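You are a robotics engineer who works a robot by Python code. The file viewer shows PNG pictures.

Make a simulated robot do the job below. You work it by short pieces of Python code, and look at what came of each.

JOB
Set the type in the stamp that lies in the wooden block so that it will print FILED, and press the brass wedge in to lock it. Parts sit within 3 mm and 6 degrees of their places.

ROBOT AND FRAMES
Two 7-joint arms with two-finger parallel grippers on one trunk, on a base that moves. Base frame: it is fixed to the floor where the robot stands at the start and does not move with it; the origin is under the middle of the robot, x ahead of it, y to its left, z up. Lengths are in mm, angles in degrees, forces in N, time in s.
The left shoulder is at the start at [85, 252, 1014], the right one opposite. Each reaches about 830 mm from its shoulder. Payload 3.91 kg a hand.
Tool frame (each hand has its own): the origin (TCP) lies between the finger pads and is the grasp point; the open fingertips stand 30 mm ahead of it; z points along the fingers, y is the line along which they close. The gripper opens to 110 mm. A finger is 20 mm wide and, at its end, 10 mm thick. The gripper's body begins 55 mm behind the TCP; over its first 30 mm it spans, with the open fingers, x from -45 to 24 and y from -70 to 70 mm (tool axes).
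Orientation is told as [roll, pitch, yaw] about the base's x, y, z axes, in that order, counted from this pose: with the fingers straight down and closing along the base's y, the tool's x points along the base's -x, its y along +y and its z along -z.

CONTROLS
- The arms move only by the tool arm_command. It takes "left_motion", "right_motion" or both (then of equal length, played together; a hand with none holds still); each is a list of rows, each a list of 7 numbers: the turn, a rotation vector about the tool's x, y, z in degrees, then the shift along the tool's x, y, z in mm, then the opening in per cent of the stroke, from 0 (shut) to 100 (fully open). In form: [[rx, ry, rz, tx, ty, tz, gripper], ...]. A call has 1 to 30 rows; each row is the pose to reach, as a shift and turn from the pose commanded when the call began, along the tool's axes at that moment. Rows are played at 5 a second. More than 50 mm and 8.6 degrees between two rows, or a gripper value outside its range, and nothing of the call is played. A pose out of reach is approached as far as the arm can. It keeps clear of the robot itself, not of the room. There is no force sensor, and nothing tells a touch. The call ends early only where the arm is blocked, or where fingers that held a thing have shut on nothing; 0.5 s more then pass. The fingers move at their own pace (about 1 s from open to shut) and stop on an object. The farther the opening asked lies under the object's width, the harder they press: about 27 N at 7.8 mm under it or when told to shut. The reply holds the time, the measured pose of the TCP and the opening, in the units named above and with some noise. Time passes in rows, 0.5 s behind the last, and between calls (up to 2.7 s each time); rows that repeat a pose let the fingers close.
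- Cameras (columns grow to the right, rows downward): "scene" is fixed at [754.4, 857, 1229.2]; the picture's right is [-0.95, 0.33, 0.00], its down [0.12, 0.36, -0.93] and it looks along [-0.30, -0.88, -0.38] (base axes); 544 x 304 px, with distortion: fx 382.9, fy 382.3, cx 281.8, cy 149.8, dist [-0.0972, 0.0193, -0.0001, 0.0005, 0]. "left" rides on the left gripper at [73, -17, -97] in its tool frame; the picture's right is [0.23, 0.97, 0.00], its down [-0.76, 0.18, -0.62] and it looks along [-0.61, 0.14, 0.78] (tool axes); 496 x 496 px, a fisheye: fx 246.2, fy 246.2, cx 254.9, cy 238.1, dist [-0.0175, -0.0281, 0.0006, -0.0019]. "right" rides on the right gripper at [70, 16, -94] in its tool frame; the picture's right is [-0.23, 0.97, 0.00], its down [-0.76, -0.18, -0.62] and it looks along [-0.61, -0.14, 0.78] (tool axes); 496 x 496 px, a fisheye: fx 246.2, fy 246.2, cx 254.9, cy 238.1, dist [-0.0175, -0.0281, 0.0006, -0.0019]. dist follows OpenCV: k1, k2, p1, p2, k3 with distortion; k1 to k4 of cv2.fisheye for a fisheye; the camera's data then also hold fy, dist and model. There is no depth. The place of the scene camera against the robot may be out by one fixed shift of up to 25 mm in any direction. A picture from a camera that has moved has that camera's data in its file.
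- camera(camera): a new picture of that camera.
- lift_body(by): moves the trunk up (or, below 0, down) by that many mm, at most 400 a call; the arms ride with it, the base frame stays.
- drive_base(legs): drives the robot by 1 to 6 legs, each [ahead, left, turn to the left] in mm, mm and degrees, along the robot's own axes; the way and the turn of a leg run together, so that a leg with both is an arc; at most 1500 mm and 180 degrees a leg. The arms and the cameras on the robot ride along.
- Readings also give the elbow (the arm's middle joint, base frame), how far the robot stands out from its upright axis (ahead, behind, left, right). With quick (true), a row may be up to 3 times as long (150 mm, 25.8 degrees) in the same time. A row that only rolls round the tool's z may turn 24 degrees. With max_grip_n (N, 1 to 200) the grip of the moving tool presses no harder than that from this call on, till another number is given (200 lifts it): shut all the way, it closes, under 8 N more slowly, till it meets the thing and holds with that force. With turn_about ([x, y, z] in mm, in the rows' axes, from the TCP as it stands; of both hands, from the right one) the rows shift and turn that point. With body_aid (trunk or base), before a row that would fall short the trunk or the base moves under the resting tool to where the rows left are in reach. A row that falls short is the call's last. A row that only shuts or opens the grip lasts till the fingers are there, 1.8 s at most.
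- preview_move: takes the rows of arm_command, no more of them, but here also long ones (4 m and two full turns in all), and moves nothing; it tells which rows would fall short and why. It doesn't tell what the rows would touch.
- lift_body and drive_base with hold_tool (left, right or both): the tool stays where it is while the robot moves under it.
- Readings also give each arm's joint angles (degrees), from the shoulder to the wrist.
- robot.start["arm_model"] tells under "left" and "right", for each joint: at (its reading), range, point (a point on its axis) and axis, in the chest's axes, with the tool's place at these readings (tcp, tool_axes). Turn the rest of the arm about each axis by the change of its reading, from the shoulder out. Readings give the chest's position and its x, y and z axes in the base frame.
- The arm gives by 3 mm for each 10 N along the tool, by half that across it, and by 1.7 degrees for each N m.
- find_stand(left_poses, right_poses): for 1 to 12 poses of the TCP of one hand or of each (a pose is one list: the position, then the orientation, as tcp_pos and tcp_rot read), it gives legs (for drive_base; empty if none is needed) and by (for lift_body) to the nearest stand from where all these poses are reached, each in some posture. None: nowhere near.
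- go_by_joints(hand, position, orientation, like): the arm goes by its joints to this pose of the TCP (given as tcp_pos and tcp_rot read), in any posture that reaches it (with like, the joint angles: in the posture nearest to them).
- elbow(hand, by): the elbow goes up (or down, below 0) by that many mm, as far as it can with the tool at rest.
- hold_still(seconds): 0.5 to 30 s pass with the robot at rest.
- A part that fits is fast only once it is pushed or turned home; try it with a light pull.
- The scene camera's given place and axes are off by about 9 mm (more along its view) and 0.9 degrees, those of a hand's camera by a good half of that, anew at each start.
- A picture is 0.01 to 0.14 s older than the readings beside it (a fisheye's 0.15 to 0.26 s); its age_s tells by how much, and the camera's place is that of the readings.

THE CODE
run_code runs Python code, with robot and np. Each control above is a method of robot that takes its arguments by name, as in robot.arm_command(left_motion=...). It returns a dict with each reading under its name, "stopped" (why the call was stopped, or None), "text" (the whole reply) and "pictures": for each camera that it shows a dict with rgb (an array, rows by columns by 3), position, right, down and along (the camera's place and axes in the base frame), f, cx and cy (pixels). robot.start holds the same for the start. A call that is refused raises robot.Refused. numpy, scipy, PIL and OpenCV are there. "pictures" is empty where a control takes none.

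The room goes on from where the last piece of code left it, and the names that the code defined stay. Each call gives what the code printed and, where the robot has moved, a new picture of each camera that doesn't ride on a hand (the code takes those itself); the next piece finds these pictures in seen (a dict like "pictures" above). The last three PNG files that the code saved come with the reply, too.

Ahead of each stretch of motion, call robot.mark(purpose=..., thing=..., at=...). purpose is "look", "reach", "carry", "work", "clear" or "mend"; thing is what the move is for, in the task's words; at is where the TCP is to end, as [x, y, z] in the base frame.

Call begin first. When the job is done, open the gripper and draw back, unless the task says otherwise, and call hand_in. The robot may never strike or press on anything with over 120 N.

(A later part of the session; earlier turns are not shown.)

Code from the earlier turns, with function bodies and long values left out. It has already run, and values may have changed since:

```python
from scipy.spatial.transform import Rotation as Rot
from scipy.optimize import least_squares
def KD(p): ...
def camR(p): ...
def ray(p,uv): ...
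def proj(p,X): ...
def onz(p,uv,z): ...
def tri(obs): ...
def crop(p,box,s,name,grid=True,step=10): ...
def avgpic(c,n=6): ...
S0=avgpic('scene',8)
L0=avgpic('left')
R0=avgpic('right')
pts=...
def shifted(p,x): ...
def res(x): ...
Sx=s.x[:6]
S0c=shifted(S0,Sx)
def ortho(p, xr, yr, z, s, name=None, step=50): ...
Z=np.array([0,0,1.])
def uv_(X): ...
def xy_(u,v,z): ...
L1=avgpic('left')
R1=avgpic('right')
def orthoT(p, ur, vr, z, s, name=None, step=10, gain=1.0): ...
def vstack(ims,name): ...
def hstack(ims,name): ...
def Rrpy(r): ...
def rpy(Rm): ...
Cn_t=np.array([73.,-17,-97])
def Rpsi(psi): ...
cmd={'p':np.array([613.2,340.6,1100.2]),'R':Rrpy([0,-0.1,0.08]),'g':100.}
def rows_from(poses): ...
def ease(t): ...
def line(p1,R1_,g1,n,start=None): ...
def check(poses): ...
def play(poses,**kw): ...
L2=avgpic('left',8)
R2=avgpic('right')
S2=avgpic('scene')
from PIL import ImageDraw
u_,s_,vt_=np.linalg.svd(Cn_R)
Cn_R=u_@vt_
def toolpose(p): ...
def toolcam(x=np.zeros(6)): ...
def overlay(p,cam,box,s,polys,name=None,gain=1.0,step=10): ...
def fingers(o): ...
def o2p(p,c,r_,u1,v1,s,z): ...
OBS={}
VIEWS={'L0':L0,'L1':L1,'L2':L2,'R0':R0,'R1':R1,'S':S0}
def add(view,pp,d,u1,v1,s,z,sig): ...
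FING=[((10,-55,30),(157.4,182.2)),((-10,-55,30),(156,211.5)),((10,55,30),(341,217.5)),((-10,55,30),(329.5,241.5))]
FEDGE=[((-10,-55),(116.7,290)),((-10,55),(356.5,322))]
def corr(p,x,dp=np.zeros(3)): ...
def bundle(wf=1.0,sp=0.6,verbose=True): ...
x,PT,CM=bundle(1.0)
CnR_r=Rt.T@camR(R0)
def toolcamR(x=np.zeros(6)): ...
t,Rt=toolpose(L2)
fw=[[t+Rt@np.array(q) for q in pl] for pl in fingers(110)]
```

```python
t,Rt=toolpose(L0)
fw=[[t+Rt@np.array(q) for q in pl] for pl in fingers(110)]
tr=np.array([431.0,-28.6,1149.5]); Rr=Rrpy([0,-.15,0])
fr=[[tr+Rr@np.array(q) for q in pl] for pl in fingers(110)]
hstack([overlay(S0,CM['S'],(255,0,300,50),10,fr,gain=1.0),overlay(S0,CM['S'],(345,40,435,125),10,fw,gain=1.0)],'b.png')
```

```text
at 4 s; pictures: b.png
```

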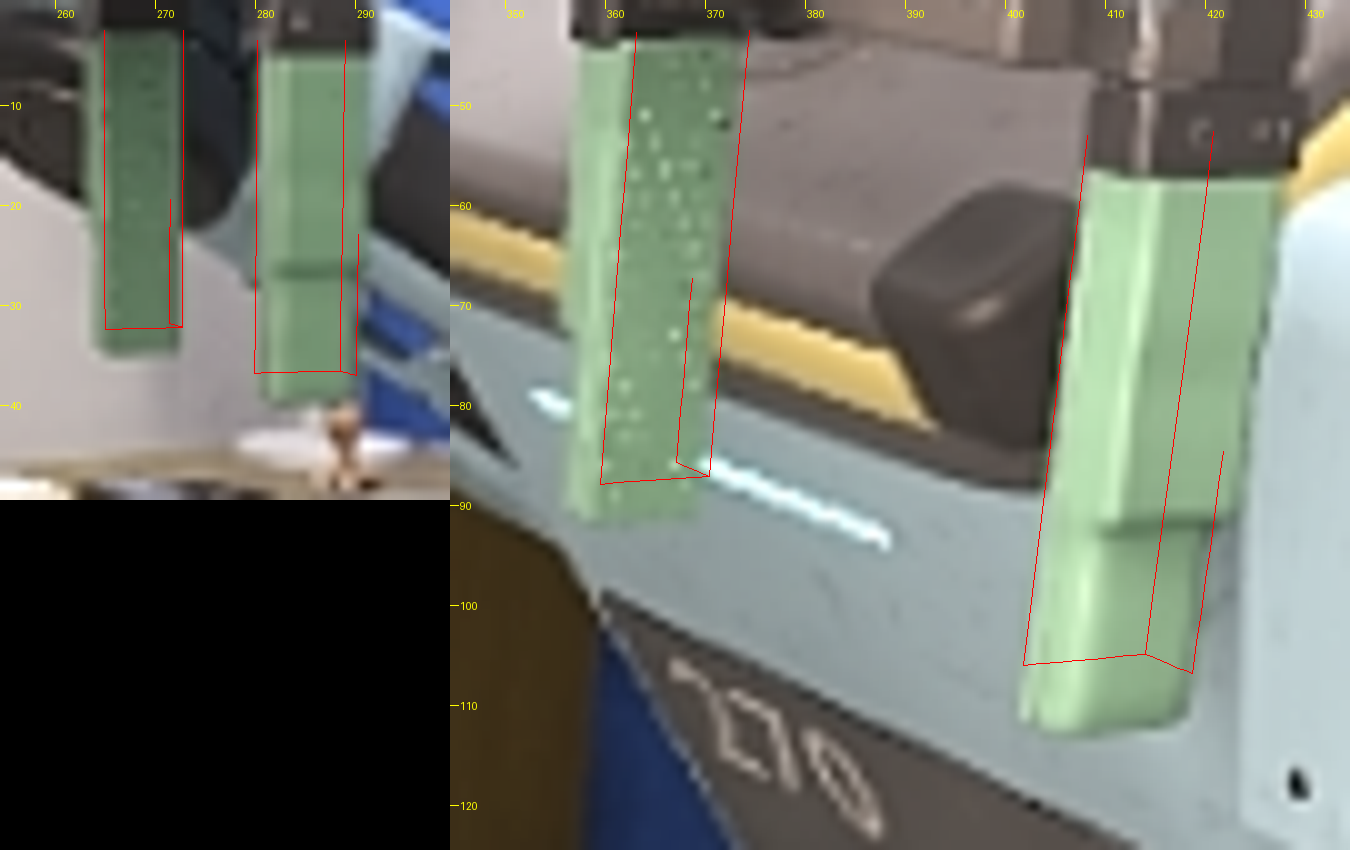

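```python
FINGR=[((10,-55,30),(175.3,214.7)),((-10,-55,30),(186,237)),((10,55,30),(342.3,181)),((-10,55,30),(343.2,207))]
FEDGER=[((-10,-55),(165.3,300.5)),((-10,55),(373.7,268))]
tL0=toolpose(L0); tL2=toolpose(L2); tR0=(tr,Rr)
KN=[('S',tL2,(-10,-55,30),(180.2,181.5)),('S',tL2,(-10,65,30),(199.8,212.2)),('S',tL2,(10,65,30),(212.4,209)),
('R1',tL2,(10,55,30),(455.6,123.8)),('R1',tL2,(-10,55,30),(456.3,132.7)),
('S',tL0,(10,-55,30),(369,91.2)),('S',tL0,(-10,55,30),(401.2,111.5)),('S',tR0,(10,-55,30),(272.4,35)),('S',tR0,(-10,55,30),(280.5,39.8))]
def bundle(wf=1.0,sp=0.6,sg=(1,.5,.3,.002),verbose=True):
    names=sorted({k for v,k in OBS}); lv=[v for v in VIEWS if v[0]=='L']; n1=18+3*len(lv); n0=n1+6
    def fs(c,k): c=dict(c); c['f']=c['f']*(1+k); c['fy']=c['fy']*(1+k); return c
    def cams(x):
        m={}
        for v,p in VIEWS.items():
            m[v]=fs(shifted(p,x[:6]),x[n1+3]) if v[0]=='S' else fs(shifted(p,x[12:18]*[-1,1,-1,-1,1,-1]),x[n1+5]) if v[0]=='R' else fs(corr(p,x[6:12],x[18+3*lv.index(v):21+3*lv.index(v)]),x[n1+4])
        return m
    def res(x):
        m=cams(x); out=[x[:3]/15,x[3:6]/0.6,x[6:9]/4,x[9:12]/.4,x[12:15]/4,x[15:18]/.4,x[18:n1]/sp,x[n1:n1+3]/sg[:3],x[n1+3:n0]/sg[3]]
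        X=x[n0:].reshape(-1,3)
        def fg(q): return np.array([q[0]+np.sign(q[0])*x[n1+1],q[1]+np.sign(q[1])*x[n1+2],(q[2]+x[n1]) if len(q)>2 else 0])
        for v in VIEWS:
            ks=[k for vv,k in OBS if vv==v]
            if ks: out.append(((proj(m[v],X[[names.index(k) for k in ks]])-np.array([OBS[(v,k)][0] for k in ks]))/np.array([OBS[(v,k)][1] for k in ks])[:,None]).ravel())
        for c,FI,FE in ((fs(toolcam(x[6:12]),x[n1+4]),FING,FEDGE),(fs(toolcamR(x[12:18]),x[n1+5]),FINGR,FEDGER)):
            for Xf,uv in FI: out.append(wf*(proj(c,fg(Xf))[0]-uv)/.7)
            for q,uv in FE:
                d=ray(c,uv); n=np.cross(d,Z); n/=np.linalg.norm(n); out.append([wf*n@(fg(q)-c['position'])/.5])
        for v,(t,Rt),q,uv in KN: out.append((proj(m[v],t+Rt@fg(q))[0]-uv)/.7)
        return np.concatenate(out)
    x0=np.concatenate([Sx,np.zeros(n0-6)]+[tri([(VIEWS[v],o[0]) for (v,kk),o in OBS.items() if kk==k])[0] for k in names])
    s=least_squares(res,x0,loss='soft_l1',f_scale=2,x_scale='jac'); x=s.x; sd=np.sqrt(np.diag(np.linalg.inv(s.jac.T@s.jac)))
    PT={k:uv_(x[n0+3*i:n0+3+3*i]) for i,k in enumerate(names)}
    if verbose:
        print('cost',s.cost,len(s.fun)-len(x)); print('S',x[:6],'\nL',x[6:12],sd[6:12],'\nR',x[12:18]); print(dict(zip(lv,x[18:n1].reshape(-1,3)))); print('geom',x[n1:n1+3],x[n1+3:n0]*100); print('fing',s.fun[-2*len(FING)-len(FEDGE)-10-2*len(KN):])
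        for i,k in enumerate(names): 
            if verbose>1 or k in ('F','FL','FR','W'): print(k,PT[k],sd[n0+3*i:n0+3+3*i])
    return x,PT,cams(x)
x,PT,CM=bundle(1.0); _=bundle(1,sg=(5,1,1,.02)); _=bundle(0.01)
```

```text
cost 56.111489662406626 125
S [-29.67 -16.53 -15.66   0.46   0.29  -0.47] 
L [ 2.7   2.31  5.84 -0.17  0.35  0.23] [0.65 0.47 1.31 0.15 0.14 0.13] 
R [ 11.03   2.47 -11.21   0.91   0.55  -0.05]
{'L0': array([ 0.22, -0.24,  0.24]), 'L1': array([-0.56, -0.05, -0.53]), 'L2': array([0.84, 0.34, 1.05])}
geom [ 0.04 -0.15  0.74] [ 0.   -0.02 -0.22]
fing [-0.02 -0.59  1.4  -1.51  0.46  0.28 -0.39  0.51 -0.27 -1.07  0.78 -0.94
  0.69 -0.87  0.61  1.11  0.96  1.53 -1.07 -0.98  1.62 -1.69  1.33 -0.88
  0.44 -0.52 -2.14  0.46 -1.93  1.2   0.4   0.11 -0.4   0.1   0.43 -0.76
 -0.67 -0.4 ]
F [741.    50.73 780.39] [0.78 0.76 1.48]
FL [616.68  52.63 831.4 ] [0.73 0.65 1.6 ]
FR [619.04 -43.15 832.64] [0.74 0.88 1.64]
W [772.41  48.73 776.27] [0.82 0.79 1.5 ]
cost 50.203151250846744 125
S [-29.3  -13.5  -16.68   0.33   0.29  -0.43] 
L [ 3.56  2.16  5.39 -0.17  0.35  0.25] [1.04 0.5  3.38 0.18 0.14 0.14] 
R [ 11.18   3.5  -10.1    1.22   0.43   0.12]
{'L0': array([ 0.21, -0.21,  0.2 ]), 'L1': array([-0.5 , -0.03, -0.47]), 'L2': array([0.96, 0.32, 0.87])}
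geom [ 0.97 -0.05  1.4 ] [ 0.52  0.01 -0.94]
fing [-0.15 -0.56  1.29 -1.5   0.55  0.25 -0.28  0.47 -0.33 -0.97  0.46 -0.85
  0.54 -0.86  1.06  1.01  1.43  1.57 -1.69 -1.06  1.2  -1.52  1.22 -0.37
  0.53 -0.05 -2.57  0.86 -2.32  1.64  0.09 -0.02 -0.35  0.14  0.37 -0.58
 -0.62 -0.16]
F [740.52  50.66 780.07] [0.8  0.8  3.53]
FL [615.93  52.62 831.19] [0.77 0.67 3.57]
FR [618.27 -43.38 832.41] [0.78 0.91 3.58]
W [771.97  48.64 775.97] [0.84 0.84 3.54]
cost 32.471379535837016 125
S [-31.37 -17.35 -16.75   0.3    0.11  -0.41] 
L [ 2.58 -0.9   2.59 -0.14  0.57  0.13] [1.37 1.62 1.65 0.2  0.17 0.15] 
R [ 15.82  -7.93 -10.8    0.32   0.15  -0.08]
{'L0': array([ 0.13, -0.24,  0.15]), 'L1': array([-0.58,  0.28, -0.34]), 'L2': array([ 0.36, -0.01,  0.13])}
geom [ 0.18 -0.09  0.15] [ 0.03 -0.03 -0.12]
fing [ 0.11 -0.02  0.11 -0.03  0.03 -0.02  0.02 -0.02  0.06  0.02  0.21  0.02
  0.2   0.02  0.18  0.05  0.17  0.05  0.2   0.12  1.78 -0.36  1.17  0.02
  0.42  0.3  -0.95  1.34 -0.85  1.93  0.95  0.11 -0.48 -0.36  0.54 -0.28
 -0.93 -0.07]
F [740.13  47.64 780.17] [0.93 1.32 1.53]
FL [614.71  49.32 830.69] [0.94 1.35 1.65]
FR [617.21 -48.1  831.65] [0.95 1.55 1.73]
W [771.69  45.69 776.16] [0.95 1.32 1.55]
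at 4 s; pictures: none, as the robot has not moved
```

```python
def tx(psi): return np.array([-np.cos(np.radians(psi)),-np.sin(np.radians(psi)),0])
def ty(psi): return np.array([-np.sin(np.radians(psi)),np.cos(np.radians(psi)),0])
g=np.array([741,50.7,823])+4*tx(-10)
path=line(xy_(*g),Rpsi(-10),29/1.1,7); print(check(path))
r=play(path)
L3=avgpic('left',8); R3=avgpic('right'); S3=avgpic('scene')
t,Rt=toolpose(L3); print(uv_(t),rpy(Rt)-[0,0,16.5])
XL=x[6:12].copy()
crop(L3,(130,60,370,300),5,'a.png')
orthoT(corr(L3,XL),(700,800),(-60,110),780.4,8,'b.png',gain=1.3)
```

```text
(7, np.float64(19.7), np.float64(0.4))
stopped None t 5.9 cmd [737.06  51.39 823.  ] [  0.   0. -10.] meas [738.72  54.22 822.6 ] [ 0.   0.  -9.6] open 28.9
[737.76  53.09 822.35] [-0.04  0.11 -9.7 ]
at 6 s; pictures: scene, a.png, b.png
```

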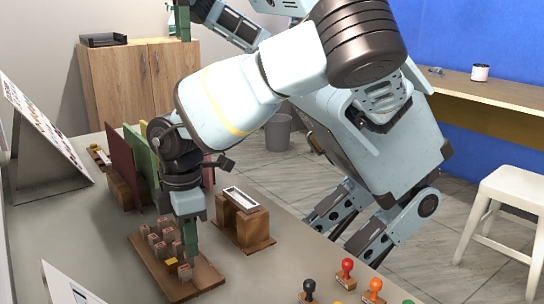

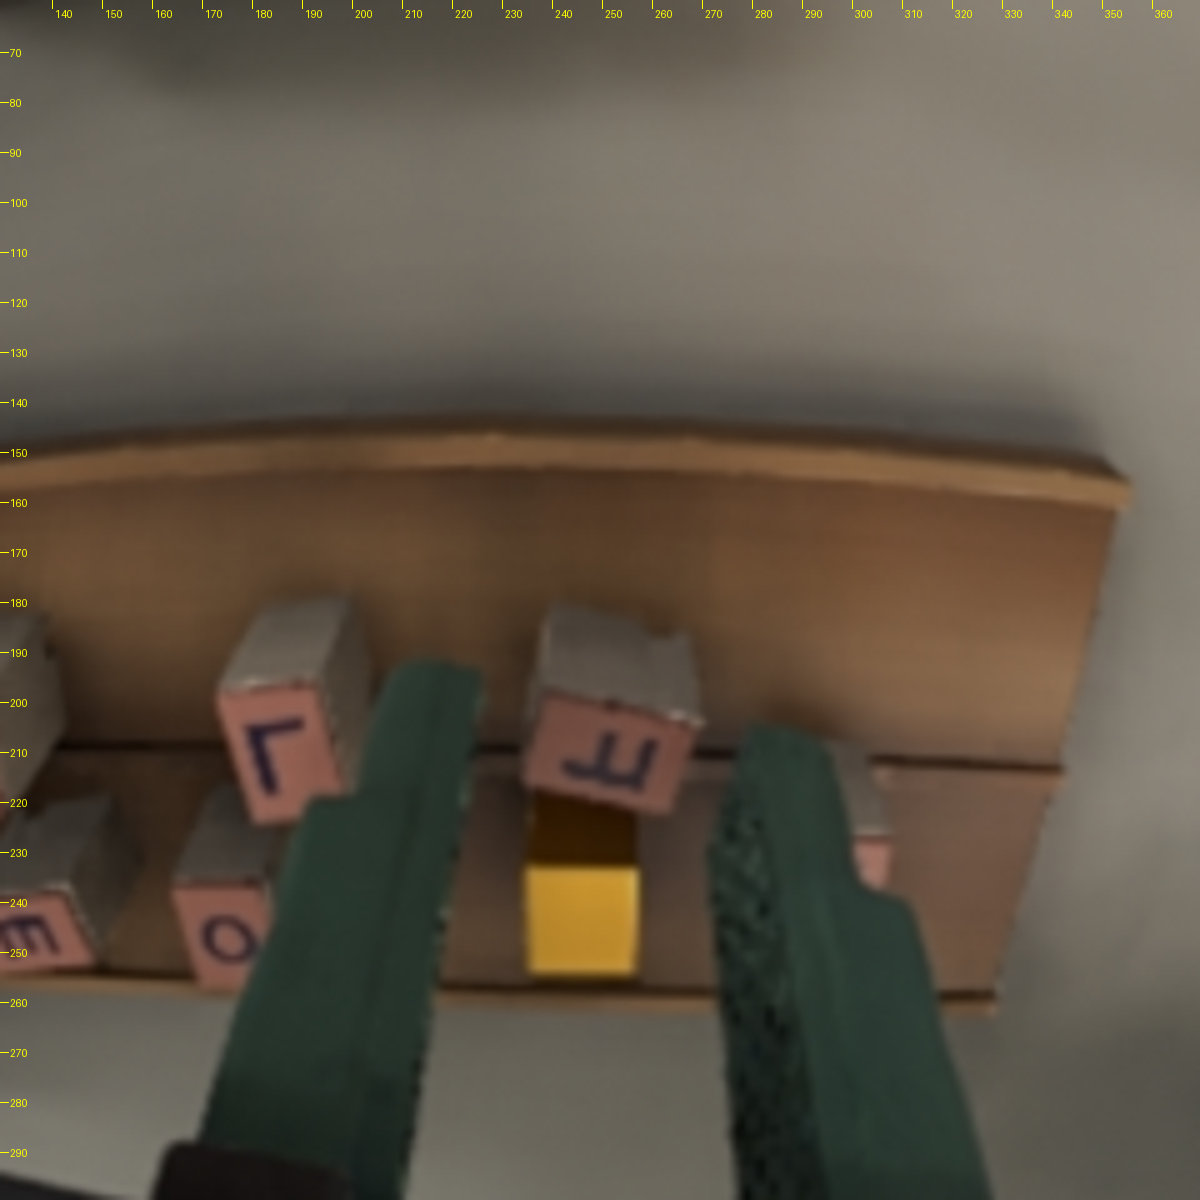

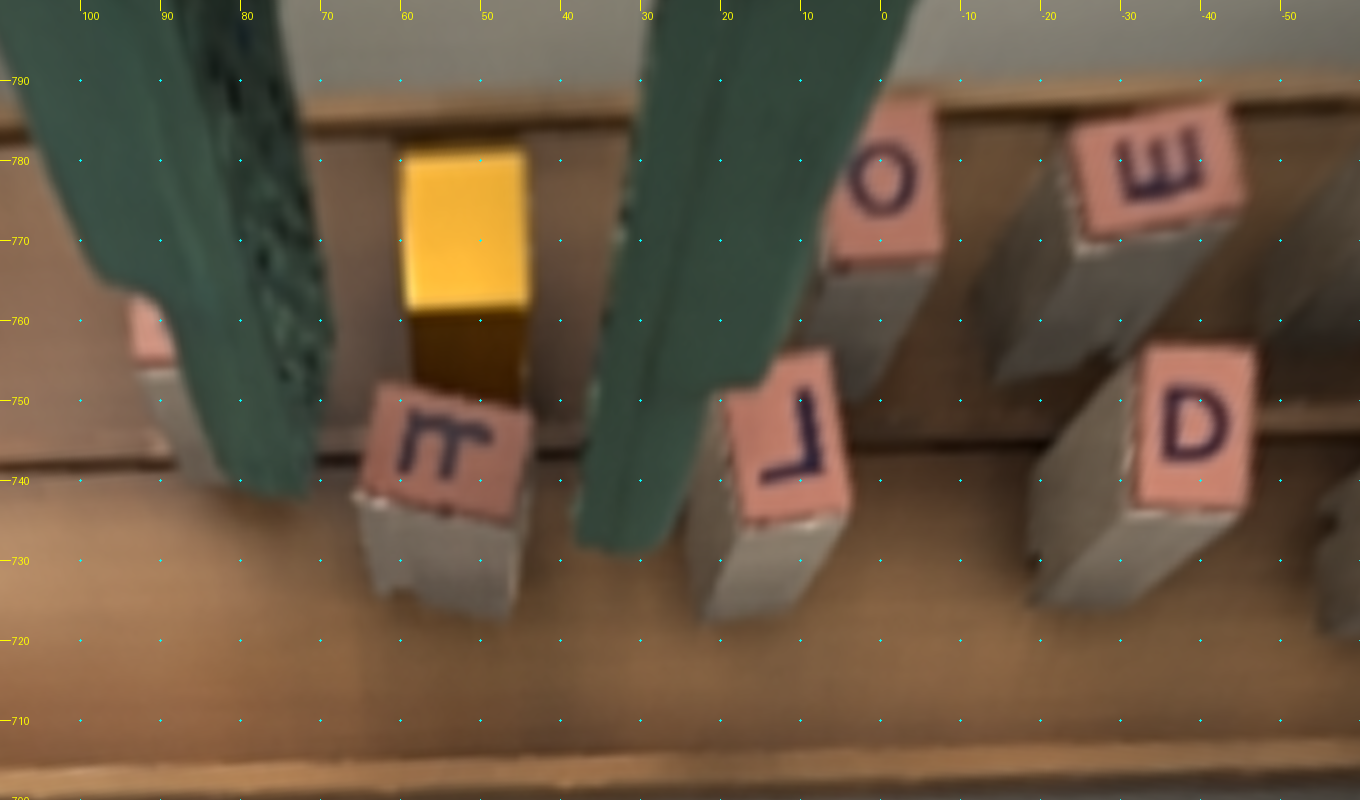

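```python
VIEWS['L3']=L3
def cen(*c): return tuple(np.mean(c,0))
add('L3',corr(L3,XL),dict(F=cen((380,381),(534,411),(516,519),(359,490)),D=cen((1141,343),(1256,345),(1248,506),(1136,505)),E=cen((1069,125),(1226,98),(1247,211),(1088,239)),W=cen((402,151),(526,149),(530,304),(406,308)),L=cen((831,347),(741,526))),800,110,8,780.4,.4)
FING+= [((10,-14.45,30),(226.2,193.0)),((10,14.45,30),(279,204.3)),((-10,14.45,30),(270.7,229))]
FEDGE+=[((-10,14.45),(277.2,299.5)),((10,-14.45),(210,299.5))]
x,PT,CM=bundle(1.0,sp=1.2,verbose=2); XL=x[6:12].copy()
t,Rt=toolpose(L3); fw=[[t+Rt@np.array(q) for q in pl] for pl in fingers(28.9)]
overlay(S3,CM['S'],(140,205,220,290),12,fw,'b.png',gain=1.3)
overlay(L3,toolcam(XL),(190,170,320,300),8,fingers(28.9),'a.png',gain=1.6)
```

```text
cost 57.76069938271226 143
S [-30.52 -16.48 -15.36   0.46   0.22  -0.41] 
L [ 2.9   1.51  6.01 -0.43  0.21  0.1 ] [0.58 0.42 1.24 0.16 0.16 0.14] 
R [ 11.46   1.77 -11.36   0.65   0.43  -0.14]
{'L0': array([ 0.45, -0.67,  0.56]), 'L1': array([-0.78, -0.09, -0.46]), 'L2': array([0.98, 1.6 , 2.27]), 'L3': array([-0.04, -1.52, -0.48])}
geom [ 0.04 -0.27  0.81] [-0.   -0.04 -0.19]
fing [-0.07 -0.56  1.29 -1.98  0.37  0.27 -0.34 -0.07  0.56  0.55  0.46 -0.75
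 -0.38  1.89  0.09 -0.61 -0.45 -0.8   0.68 -0.6   0.38 -0.96  0.47  1.28
  0.72  1.11 -0.83 -0.61  1.84 -1.59  1.5  -0.73  0.4  -0.33 -3.35  0.15
 -3.16  0.69  0.26  0.08 -0.36  0.13  0.48 -0.8  -0.51 -0.41]
D [744.65 -38.66 782.95] [0.83 0.93 1.46]
E [776.18 -34.22 782.71] [0.89 0.93 1.46]
F [741.84  52.5  782.23] [0.75 0.84 1.44]
FL [617.41  53.75 832.46] [0.7  0.77 1.61]
FR [619.97 -41.97 833.4 ] [0.72 0.95 1.62]
I [762.8   84.3  782.42] [0.79 0.9  1.46]
L [743.37  11.06 782.7 ] [0.79 0.85 1.46]
NL [588.01  52.97 832.4 ] [0.76 0.78 1.58]
NR [590.96 -42.96 833.  ] [0.74 0.97 1.64]
O [774.66  -0.56 783.07] [0.85 0.92 1.5 ]
P [740.99 -81.3  782.47] [0.87 0.98 1.54]
T [779.57 -75.9  782.83] [1.   1.14 1.6 ]
W [773.12  50.39 777.85] [0.8  0.87 1.44]
bNL [566.89  79.58 751.16] [1.04 1.26 1.81]
tNL [705.77 121.96 757.56] [1.07 1.31 1.78]
at 6 s; pictures: b.png, a.png
```

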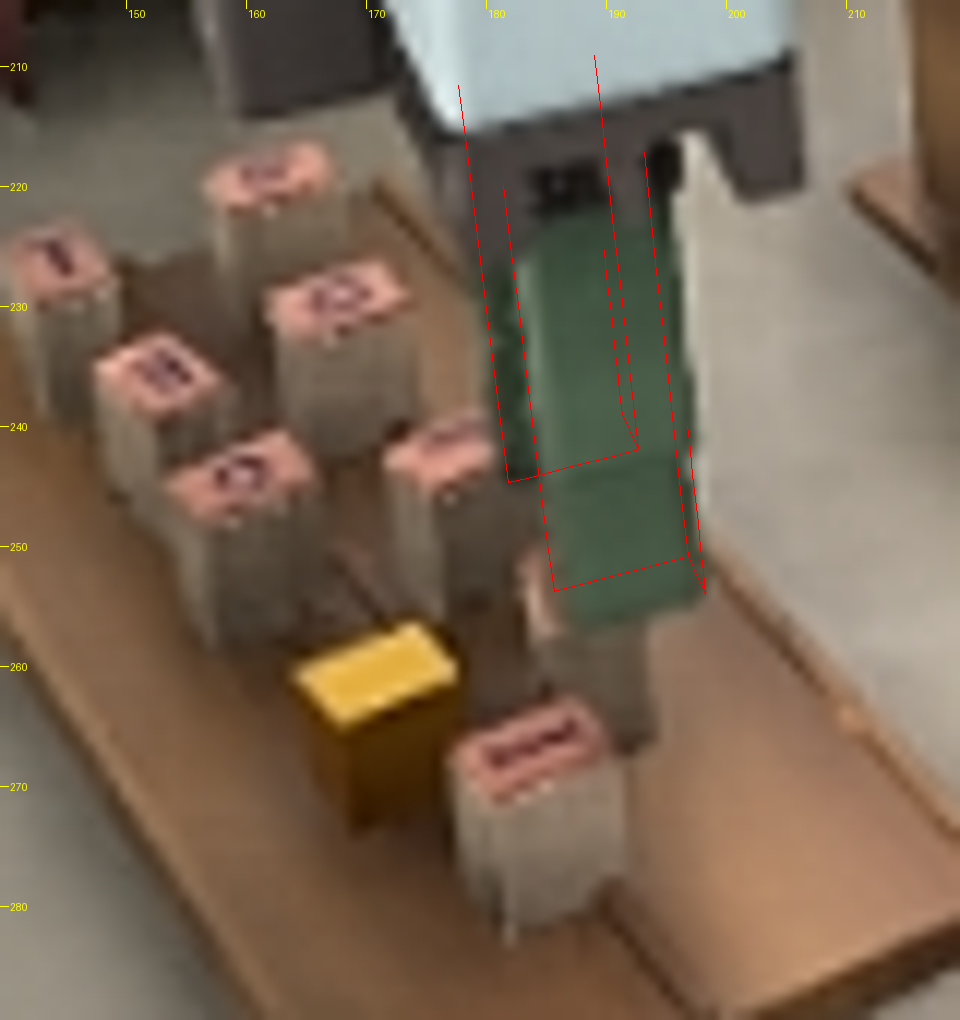

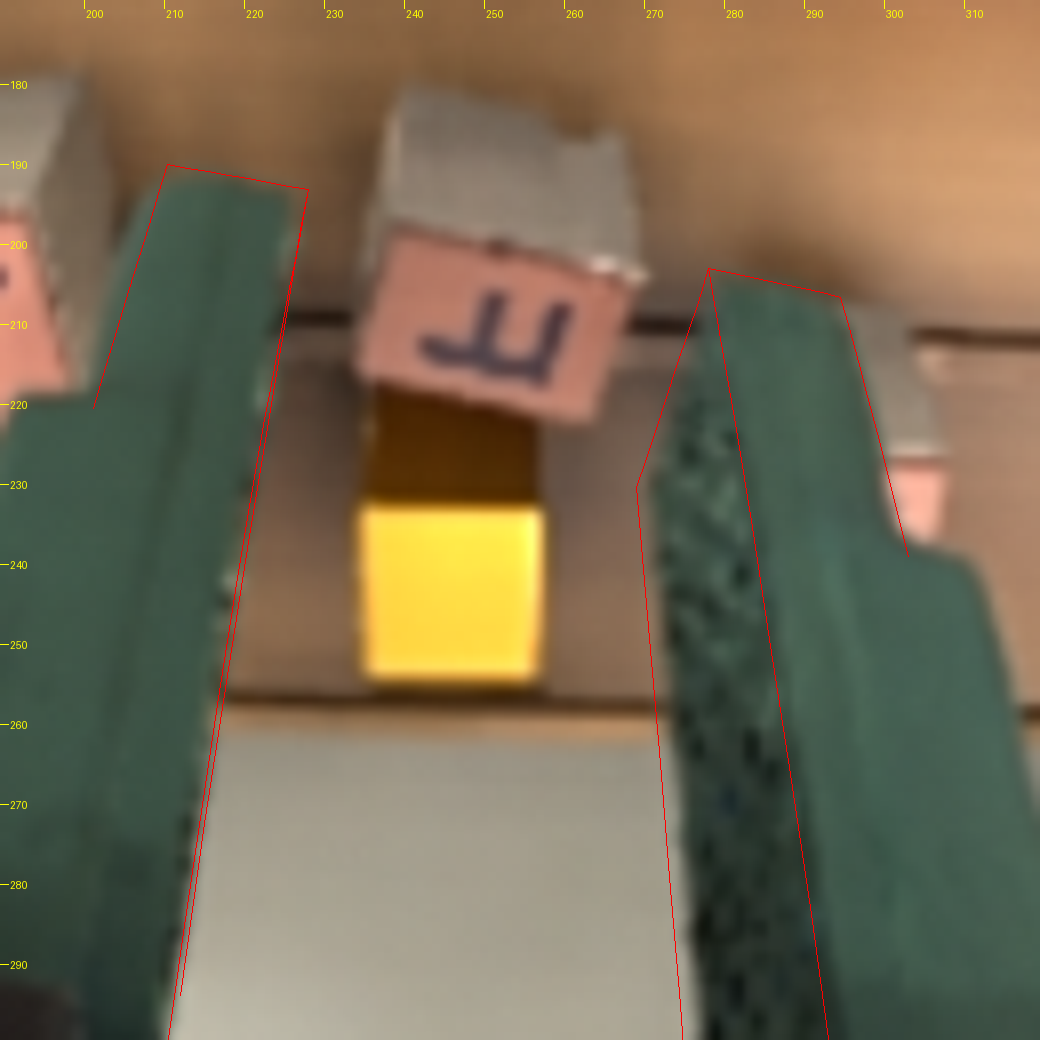

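```python
from scipy.ndimage import map_coordinates, gaussian_filter
def sample(rgb,uv):
    return np.stack([map_coordinates(rgb[:,:,c],[uv[...,1],uv[...,0]],order=3,mode='nearest') for c in range(3)],-1)
def edgefit(p,camf,segf,x0,prior,rng=(3,2,1.5),n=9,trim=.15,verbose=True):
    rgb=np.sqrt(np.asarray(p['rgb'],float)+5); x=np.array(x0,float); x0=x.copy()
    ts=np.linspace(trim,1-trim,n)
    def P(x):
        S=np.array(segf(x),float); c=camf(x) if callable(camf) else camf
        X=(S[:,0,None]*(1-ts)[None,:,None]+S[:,1,None]*ts[None,:,None]); D=(S[:,1]-S[:,0])[:,None]*1e-3
        a=proj(c,X.reshape(-1,3)); b=proj(c,(X+D).reshape(-1,3)); d=b-a; d/=np.linalg.norm(d,axis=1)[:,None]
        return a,np.stack([-d[:,1],d[:,0]],1),d
    for rg in rng:
        a,nn,d=P(x); ss=np.arange(-rg-.5,rg+.51,.1)
        uv=a[:,None,None]+nn[:,None,None]*ss[None,:,None,None]+d[:,None,None]*np.array([-1,0,1.])[None,None,:,None]
        I=sample(rgb,uv).mean(2); G=np.linalg.norm(I[:,10:]-I[:,:-10],axis=2); k=G.argmax(1); off=ss[5:-5][k]
        w=((k>0)&(k<G.shape[1]-1))*np.minimum(1,G.max(1)/.6); tgt=a+nn*off[:,None]
        f=lambda x: np.concatenate([w*((P(x)[0]-tgt)*nn).sum(1)/.4,(x-x0)/prior])
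        s=least_squares(f,x,loss='soft_l1'); x=s.x
    if verbose: print('fit',x,'sd',np.sqrt(np.diag(np.linalg.inv(s.jac.T@s.jac))),'\n  edge res px',(s.fun[:-len(x)].reshape(-1,n).sum(1)/np.maximum(1e-3,w.reshape(-1,n).sum(1))*.4),'w',w.reshape(-1,n).mean(1))
    return x
def rect_t(x):  # tool frame: cx,cy,cz,yaw(about tool z),wx,wy
    c=np.array(x[:3]); a=np.radians(x[3]); ex=np.array([np.cos(a),np.sin(a),0])*x[4]/2; ey=np.array([-np.sin(a),np.cos(a),0])*x[5]/2
    q=[c+ex+ey,c+ex-ey,c-ex-ey,c-ex+ey]; return [[q[i],q[(i+1)%4]] for i in range(4)]
TC=toolcam(XL)
f=edgefit(L3,TC,rect_t,[-4.3,1.6,39.4,1,14,20],[3,3,.01,5,1,1])
overlay(L3,TC,(220,170,290,235),14,rect_t(f),'a.png',gain=1.5)
def rect_w(x): # table frame u,v,z,psi,w (14 side),l (20 side along ty(psi))
    c=np.array(x[:3]); ex=tx(x[3])*x[4]/2; ey=ty(x[3])*x[5]/2
    q=[xy_(*a) for a in (c+ex+ey,c+ex-ey,c-ex-ey,c-ex+ey)]; return [[q[i],q[(i+1)%4]] for i in range(4)]
PSI=dict(F=-10.7,I=-86,L=-82,E=-170,D=87,W=-88)
for v in ('L2','L3'):
  for k in PSI:
    if v=='L3' and k in 'IL': continue
    print(v,k,edgefit(VIEWS[v],CM[v],rect_w,[PT[k][0],PT[k][1],782.5 if k!='W' else 777.8,PSI[k],14,20],[3,3,.01,5,1,1],verbose=False))
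```

```text
fit [-3.97  2.01 39.4   2.96 14.64 19.3 ] sd [0.09 0.07 0.01 0.83 0.18 0.14] 
  edge res px [-0.03 -0.08 -0.01  0.02] w [0.89 0.89 1.   1.  ]
L2 F [741.53  52.38 782.5  -11.92  15.42  20.86]
L2 I [762.19  83.23 782.5  -84.42  16.41  21.65]
L2 L [743.03  11.31 782.5  -81.41  14.73  21.61]
L2 E [ 776.03  -34.36  782.5  -168.37   15.03   19.72]
L2 D [744.19 -38.64 782.5   87.65  14.48  21.74]
L2 W [773.31  50.31 777.8  -87.07  15.68  20.8 ]
L3 F [741.44  52.94 782.5  -12.65  14.63  19.29]
L3 E [ 776.75  -34.64  782.5  -169.14   12.9    19.29]
L3 D [745.12 -39.27 782.5   87.46  13.39  19.21]
L3 W [772.85  50.56 777.8  -88.05  15.92  20.05]
at 6 s; pictures: a.png
```

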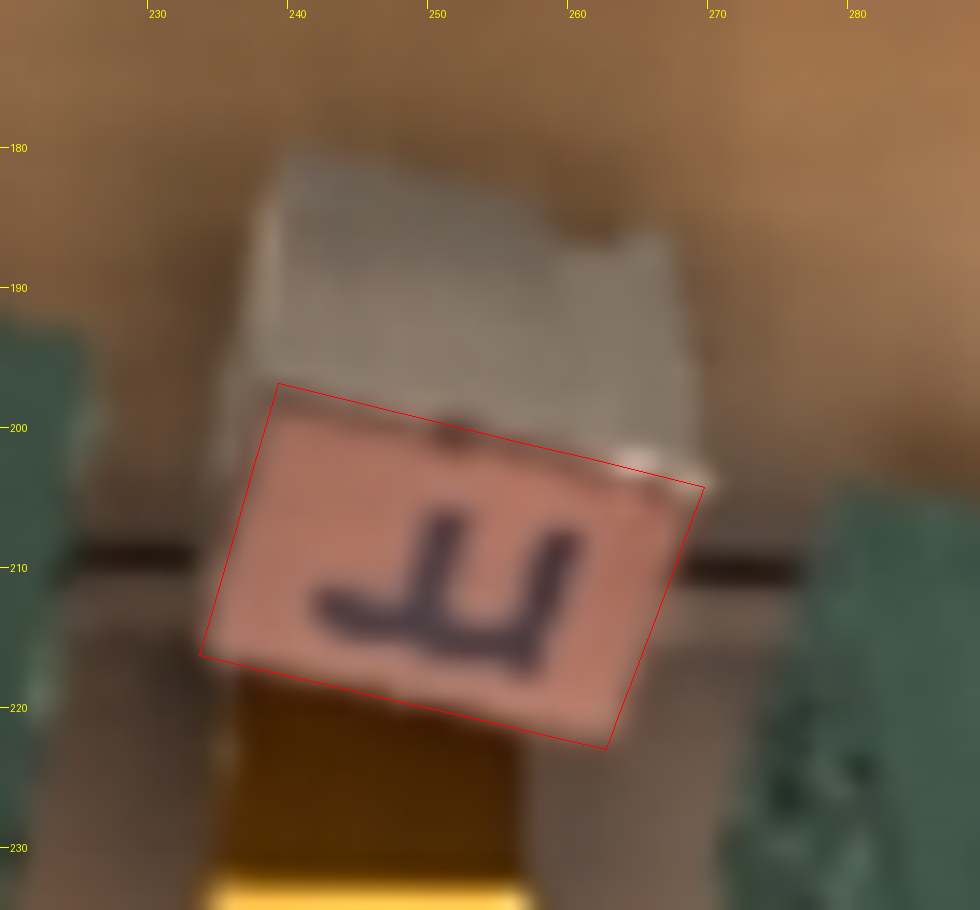

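```python
def psi_(): return rpy(cmd['R'])[2]-16.5
def rel(dx,dy,dz,dyaw=0):
    return cmd['p']+cmd['R']@np.array([dx,dy,dz]), cmd['R']@Rot.from_euler('z',dyaw,degrees=True).as_matrix()
p1,R1_=rel(-0.1,1.8,21.4,1.7)
path=line(p1,R1_,cmd['g'],4)+[(p1,R1_,0)]
r=play(path,max_grip_n=16)
L4=avgpic('left',8); S4=avgpic('scene')
t,Rt=toolpose(L4); print(uv_(t),rpy(Rt)-[0,0,16.5])
overlay(L4,TC,(190,170,320,300),8,rect_t([-4.2,0,18,0,13.2,19.2]),'a.png',gain=1.6)
crop(S4['rgb']*1.3,(140,205,220,290),12,'b.png')
```

```text
stopped None t 8.0 cmd [737.47  53.15 801.6 ] [  0.    0.  -11.7] meas [737.86  54.48 802.2 ] [  0.    0.  -11.5] open 19.1
[737.04  54.62 801.21] [ -0.07   0.06 -11.56]
at 8 s; pictures: scene, a.png, b.png
```

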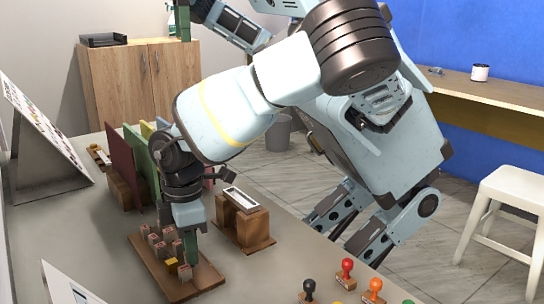

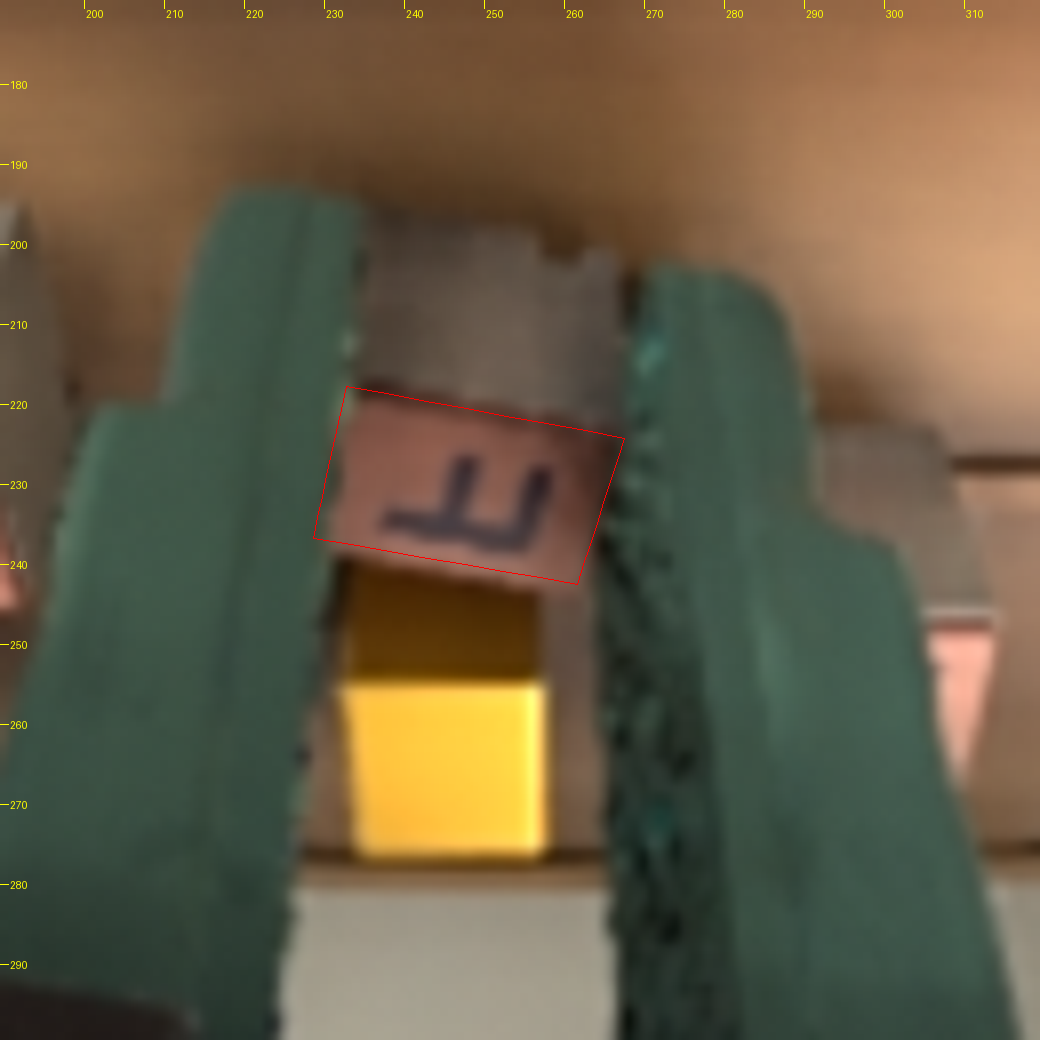

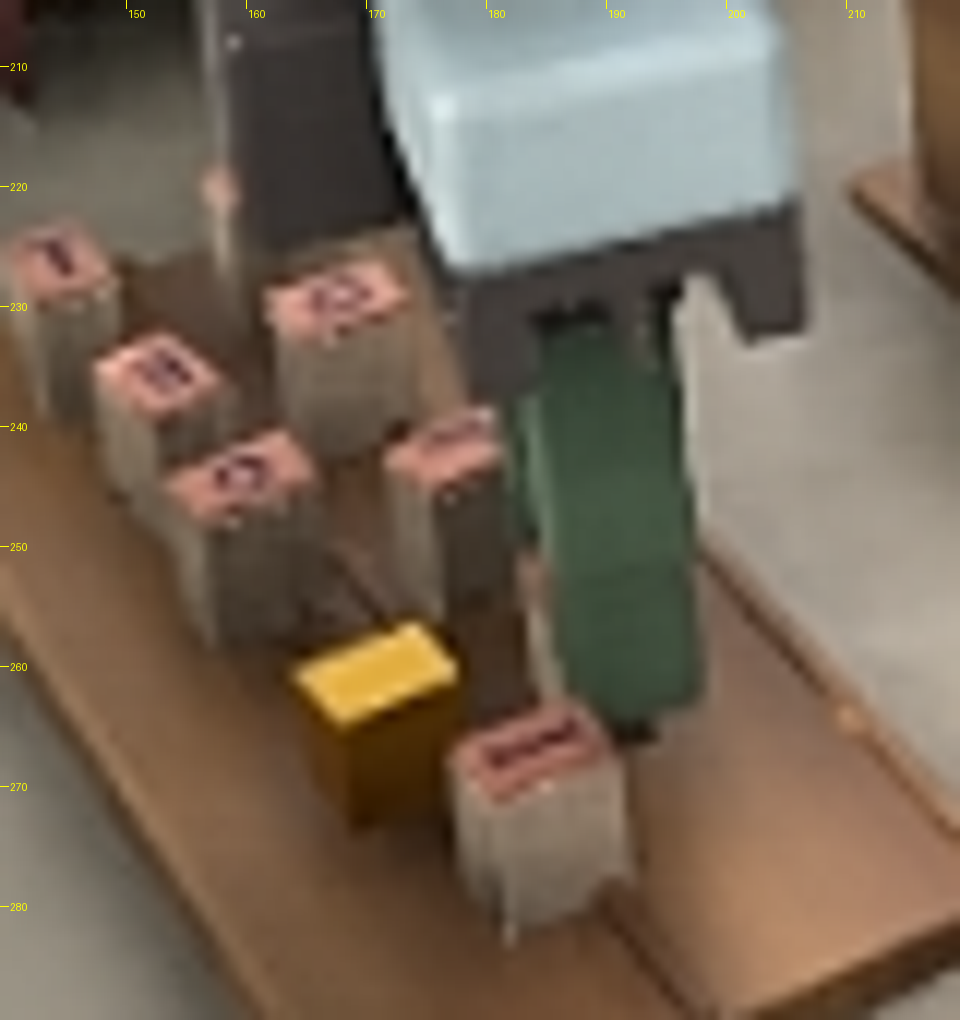

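```python
def ss(t): t=min(1,max(0,t)); return 0.25*t+0.75*(3*t*t-2*t**3)
def arc(g1,psi1,op1,n,zap,ta,tb,tm0,tm1,gop=(0,1)):
    g0=uv_(cmd['p']); psi0=cmd.get('psi',psi_()); psi0=psi0+((psi_()-psi0+180)%360-180); out=[]
    for i in range(1,n+1):
        t=i/n; h=ss((t-ta)/(tb-ta)); q=g0+(np.array(g1)-g0)*h
        q[2]=g0[2]+(zap-g0[2])*ss(t/tm0)+(g1[2]-zap)*ss((t-tm1)/(1-tm1))
        out.append((xy_(*q),Rpsi(psi0+(psi1-psi0)*h),cmd['g']+(op1-cmd['g'])*min(1,max(0,(t-gop[0])/(gop[1]-gop[0])))))
    return out
def show(path):
    for p,Rm,g in path: print(uv_(p),round(rpy(Rm)[2]-16.5,1),round(g,1))
    print(check(path))
CH=np.array([604.1,5.45,832.7]); CPSI=-88.35
g=CH+tx(CPSI)*(-31.0); g[2]=886
path=arc(g,CPSI,0,17,895,0.2,0.97,0.55,0.75); show(path)
pv=robot.preview_move(left_motion=rows_from(path))['text']; print(pv)
if 'every row' in pv and check(path)[2]<8.5:
    robot.mark(purpose='carry',thing='type F',at=[float(a) for a in xy_(g[0],g[1],869)])
    r=play(path); cmd['psi']=CPSI; print(r['text'])
    L5=avgpic('left',8); S5=avgpic('scene'); R5=avgpic('right')
    t,Rt=toolpose(L5); print(uv_(t),rpy(Rt)-[0,0,16.5])
    crop(L5,(0,0,496,496),2,'a.png',step=50)
    crop(L5,(190,50,350,260),6,'b.png')
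    crop(S5['rgb']*1.2,(200,150,280,230),12,'c.png')
```

```text
[737.47  53.15 806.33] -11.7 0.0
[737.47  53.15 814.84] -11.7 0.0
[737.47  53.15 826.1 ] -11.7 0.0
[735.35  51.89 839.08] -12.9 0.0
[729.33  48.32 852.76] -16.4 0.0
[720.69  43.18 866.1 ] -21.4 0.0
[709.95  36.8  878.08] -27.6 0.0
[697.65  29.5  887.67] -34.7 0.0
[684.31  21.57 893.84] -42.5 0.0
[670.47  13.35 895.  ] -50.5 0.0
[656.65   5.15 895.  ] -58.5 0.0
[643.4   -2.72 895.  ] -66.1 0.0
[631.25  -9.94 894.8 ] -73.2 0.0
[620.71 -16.2  892.93] -79.3 0.0
[612.33 -21.18 890.14] -84.1 0.0
[606.64 -24.56 887.47] -87.4 0.0
[604.99 -25.54 886.  ] -88.4 0
(17, np.float64(17.3), np.float64(8.0))
every row is in reach
stopped None t 11.7 cmd [604.99 -25.54 886.  ] [  0.     0.   -88.35] meas [605.39 -24.45 886.1 ] [ -0.1   0.  -88.2] open 19.1
time_s: 11.7
left_tcp_pos: [587.4, 148.5, 886.1]
left_tcp_rot: [-0.1, 0.0, -71.7]
left_opening: 19.1
left_joint angles: [-10.0, 137.1, 53.5, 133.8, 112.2, -67.4, 4.2]
left_elbow: [491.1, 420.2, 1185.9]
right_tcp_pos: [640.3, -68.1, 1149.8]
right_tcp_rot: [0.0, -0.2, 0.1]
right_opening: 109.9
right_joint angles: [156.9, 11.8, -73.1, 81.1, -59.8, 115.2, -99.1]
right_elbow: [571.3, -329.5, 1196.9]
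left joints allow a turn about the tool's z of: [180.0, -170.0]
trunk travel left (down, up): [-273.0, 241.0]
robot x, y, heading: [211.7, -42.0, -0.2]
stands out: [478.0, 319.0, 537.0, 365.0]
chest position: [280.1, -40.6, 1025.0]
chest axes: [[0.8188, 0.0011, -0.5741], [-0.0014, 1.0, 0.0], [0.5741, 0.0008, 0.8188]]
[605.57 -24.76 887.38] [  0.1    0.12 -88.37]
at 12 s; pictures: scene, a.png, b.png, c.png
```

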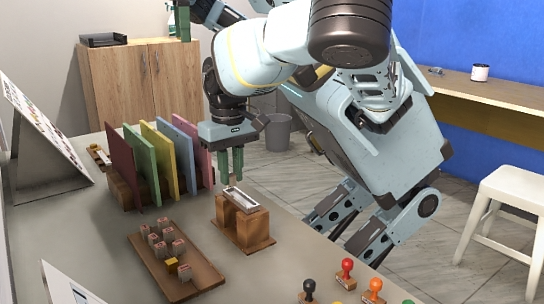

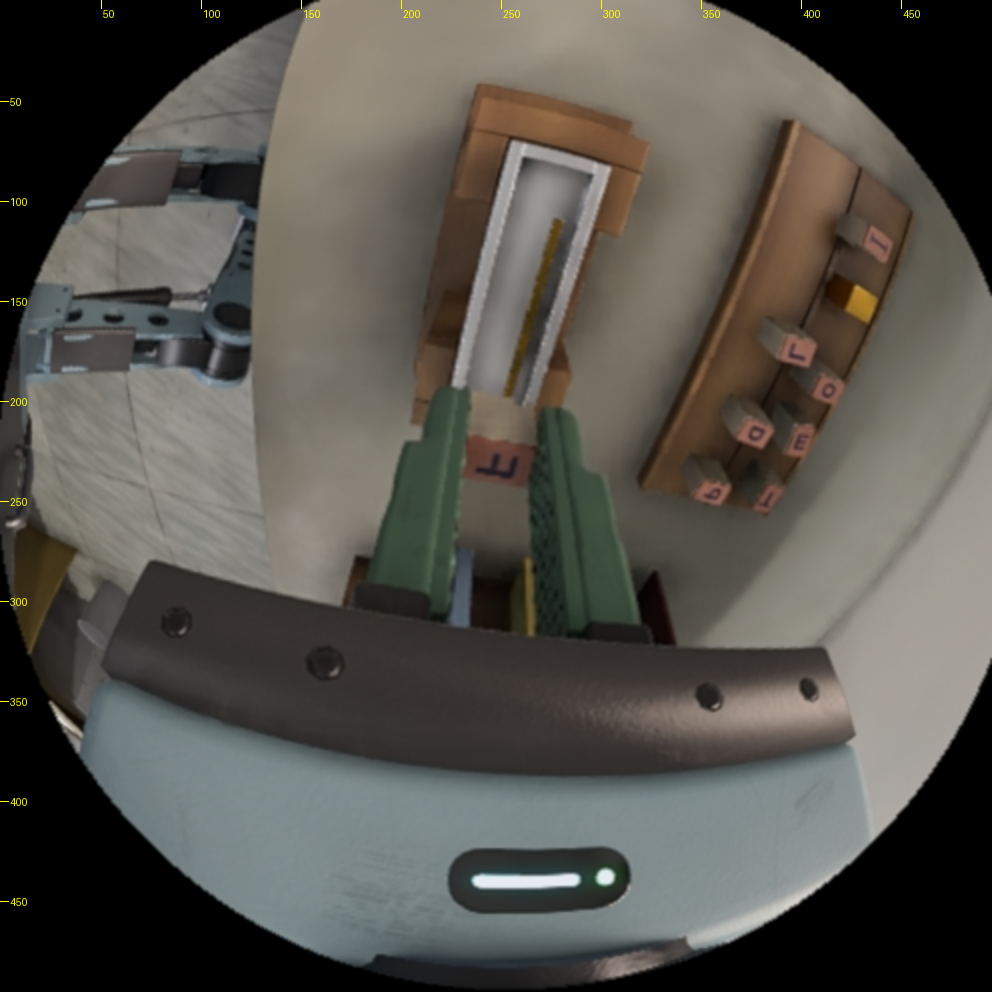

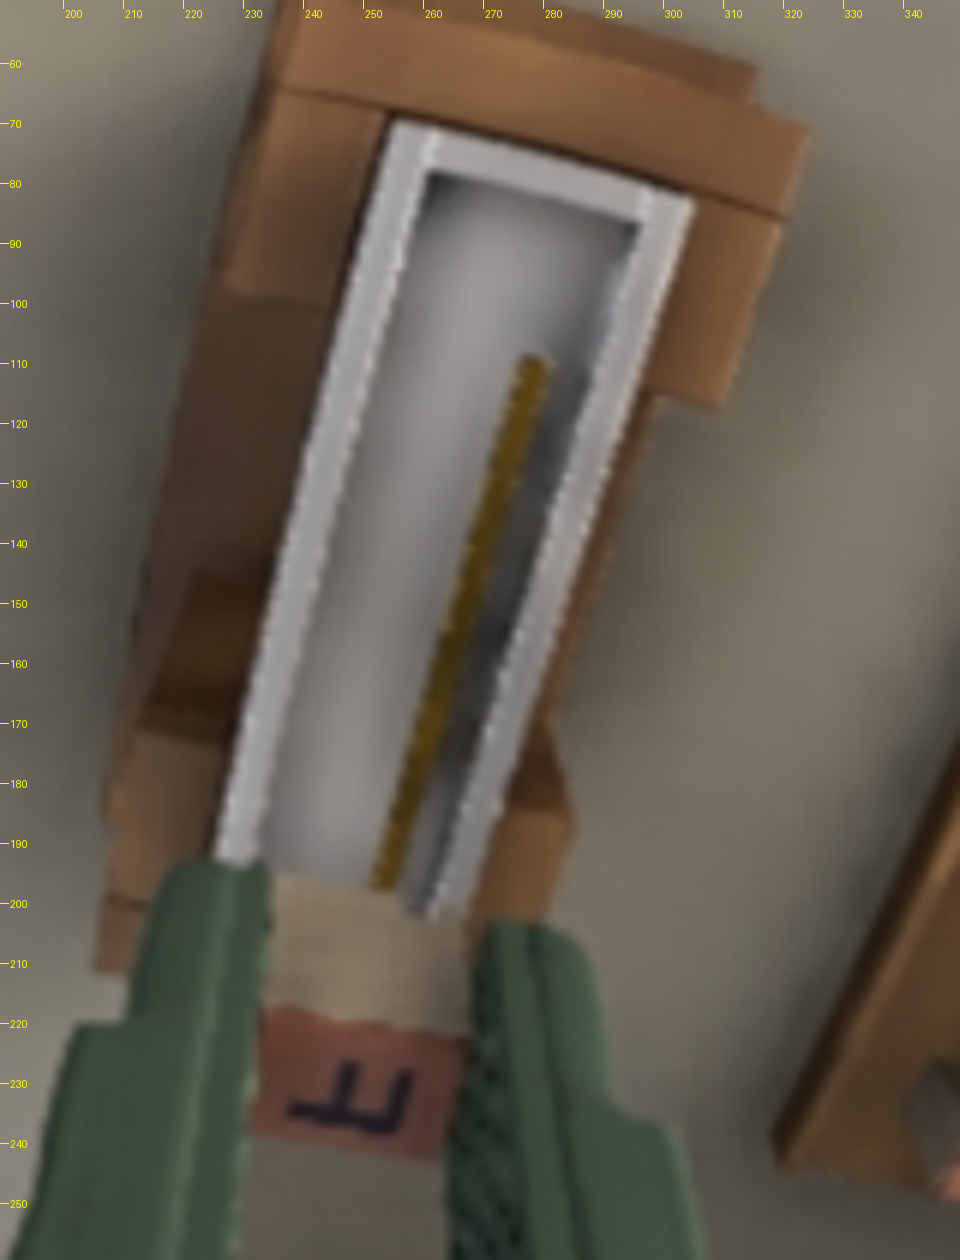

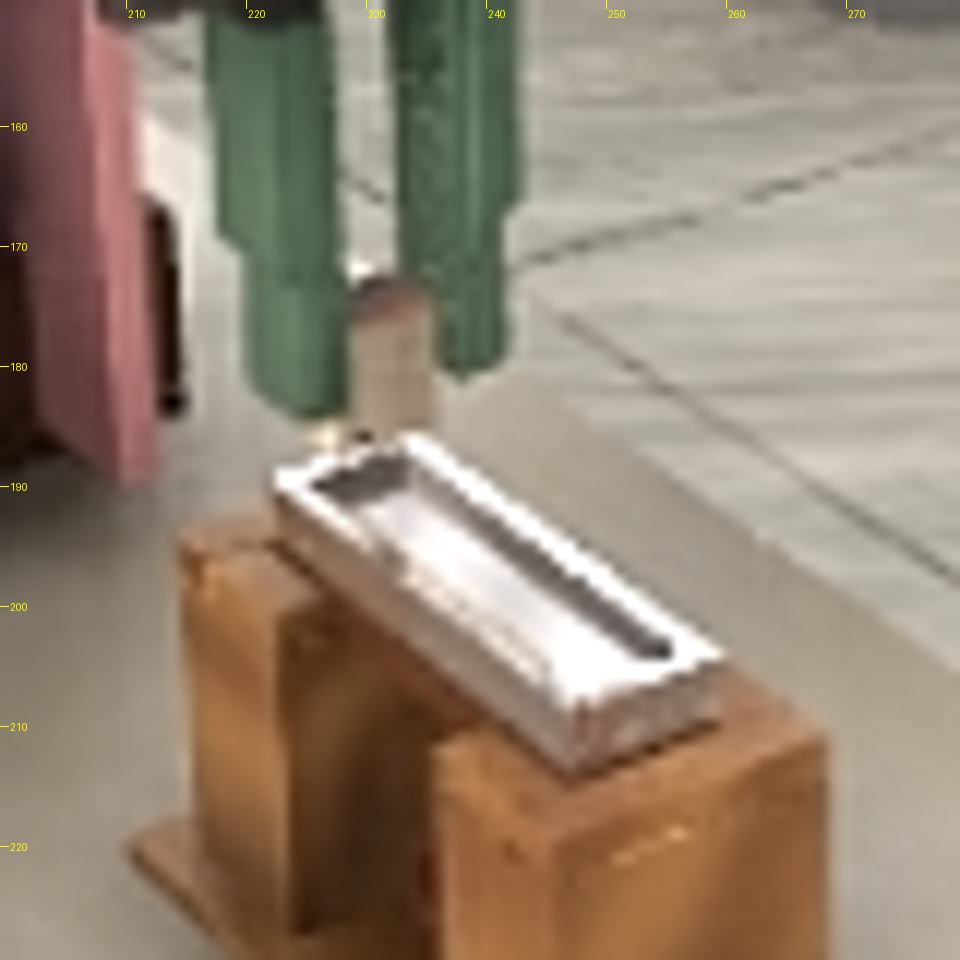

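```python
c5=corr(L5,XL)
orthoT(c5,(715,805),(-115,115),782.5,6,'a.png',gain=1.3)
vstack([orthoT(c5,(570,640),(-70,70),832.7,9,gain=1.3),orthoT(CM['L2'],(570,640),(-70,70),832.7,9,gain=1.1)],'b.png')
c2=CM['L2']
```

```text
at 12 s; pictures: a.png, b.png
```

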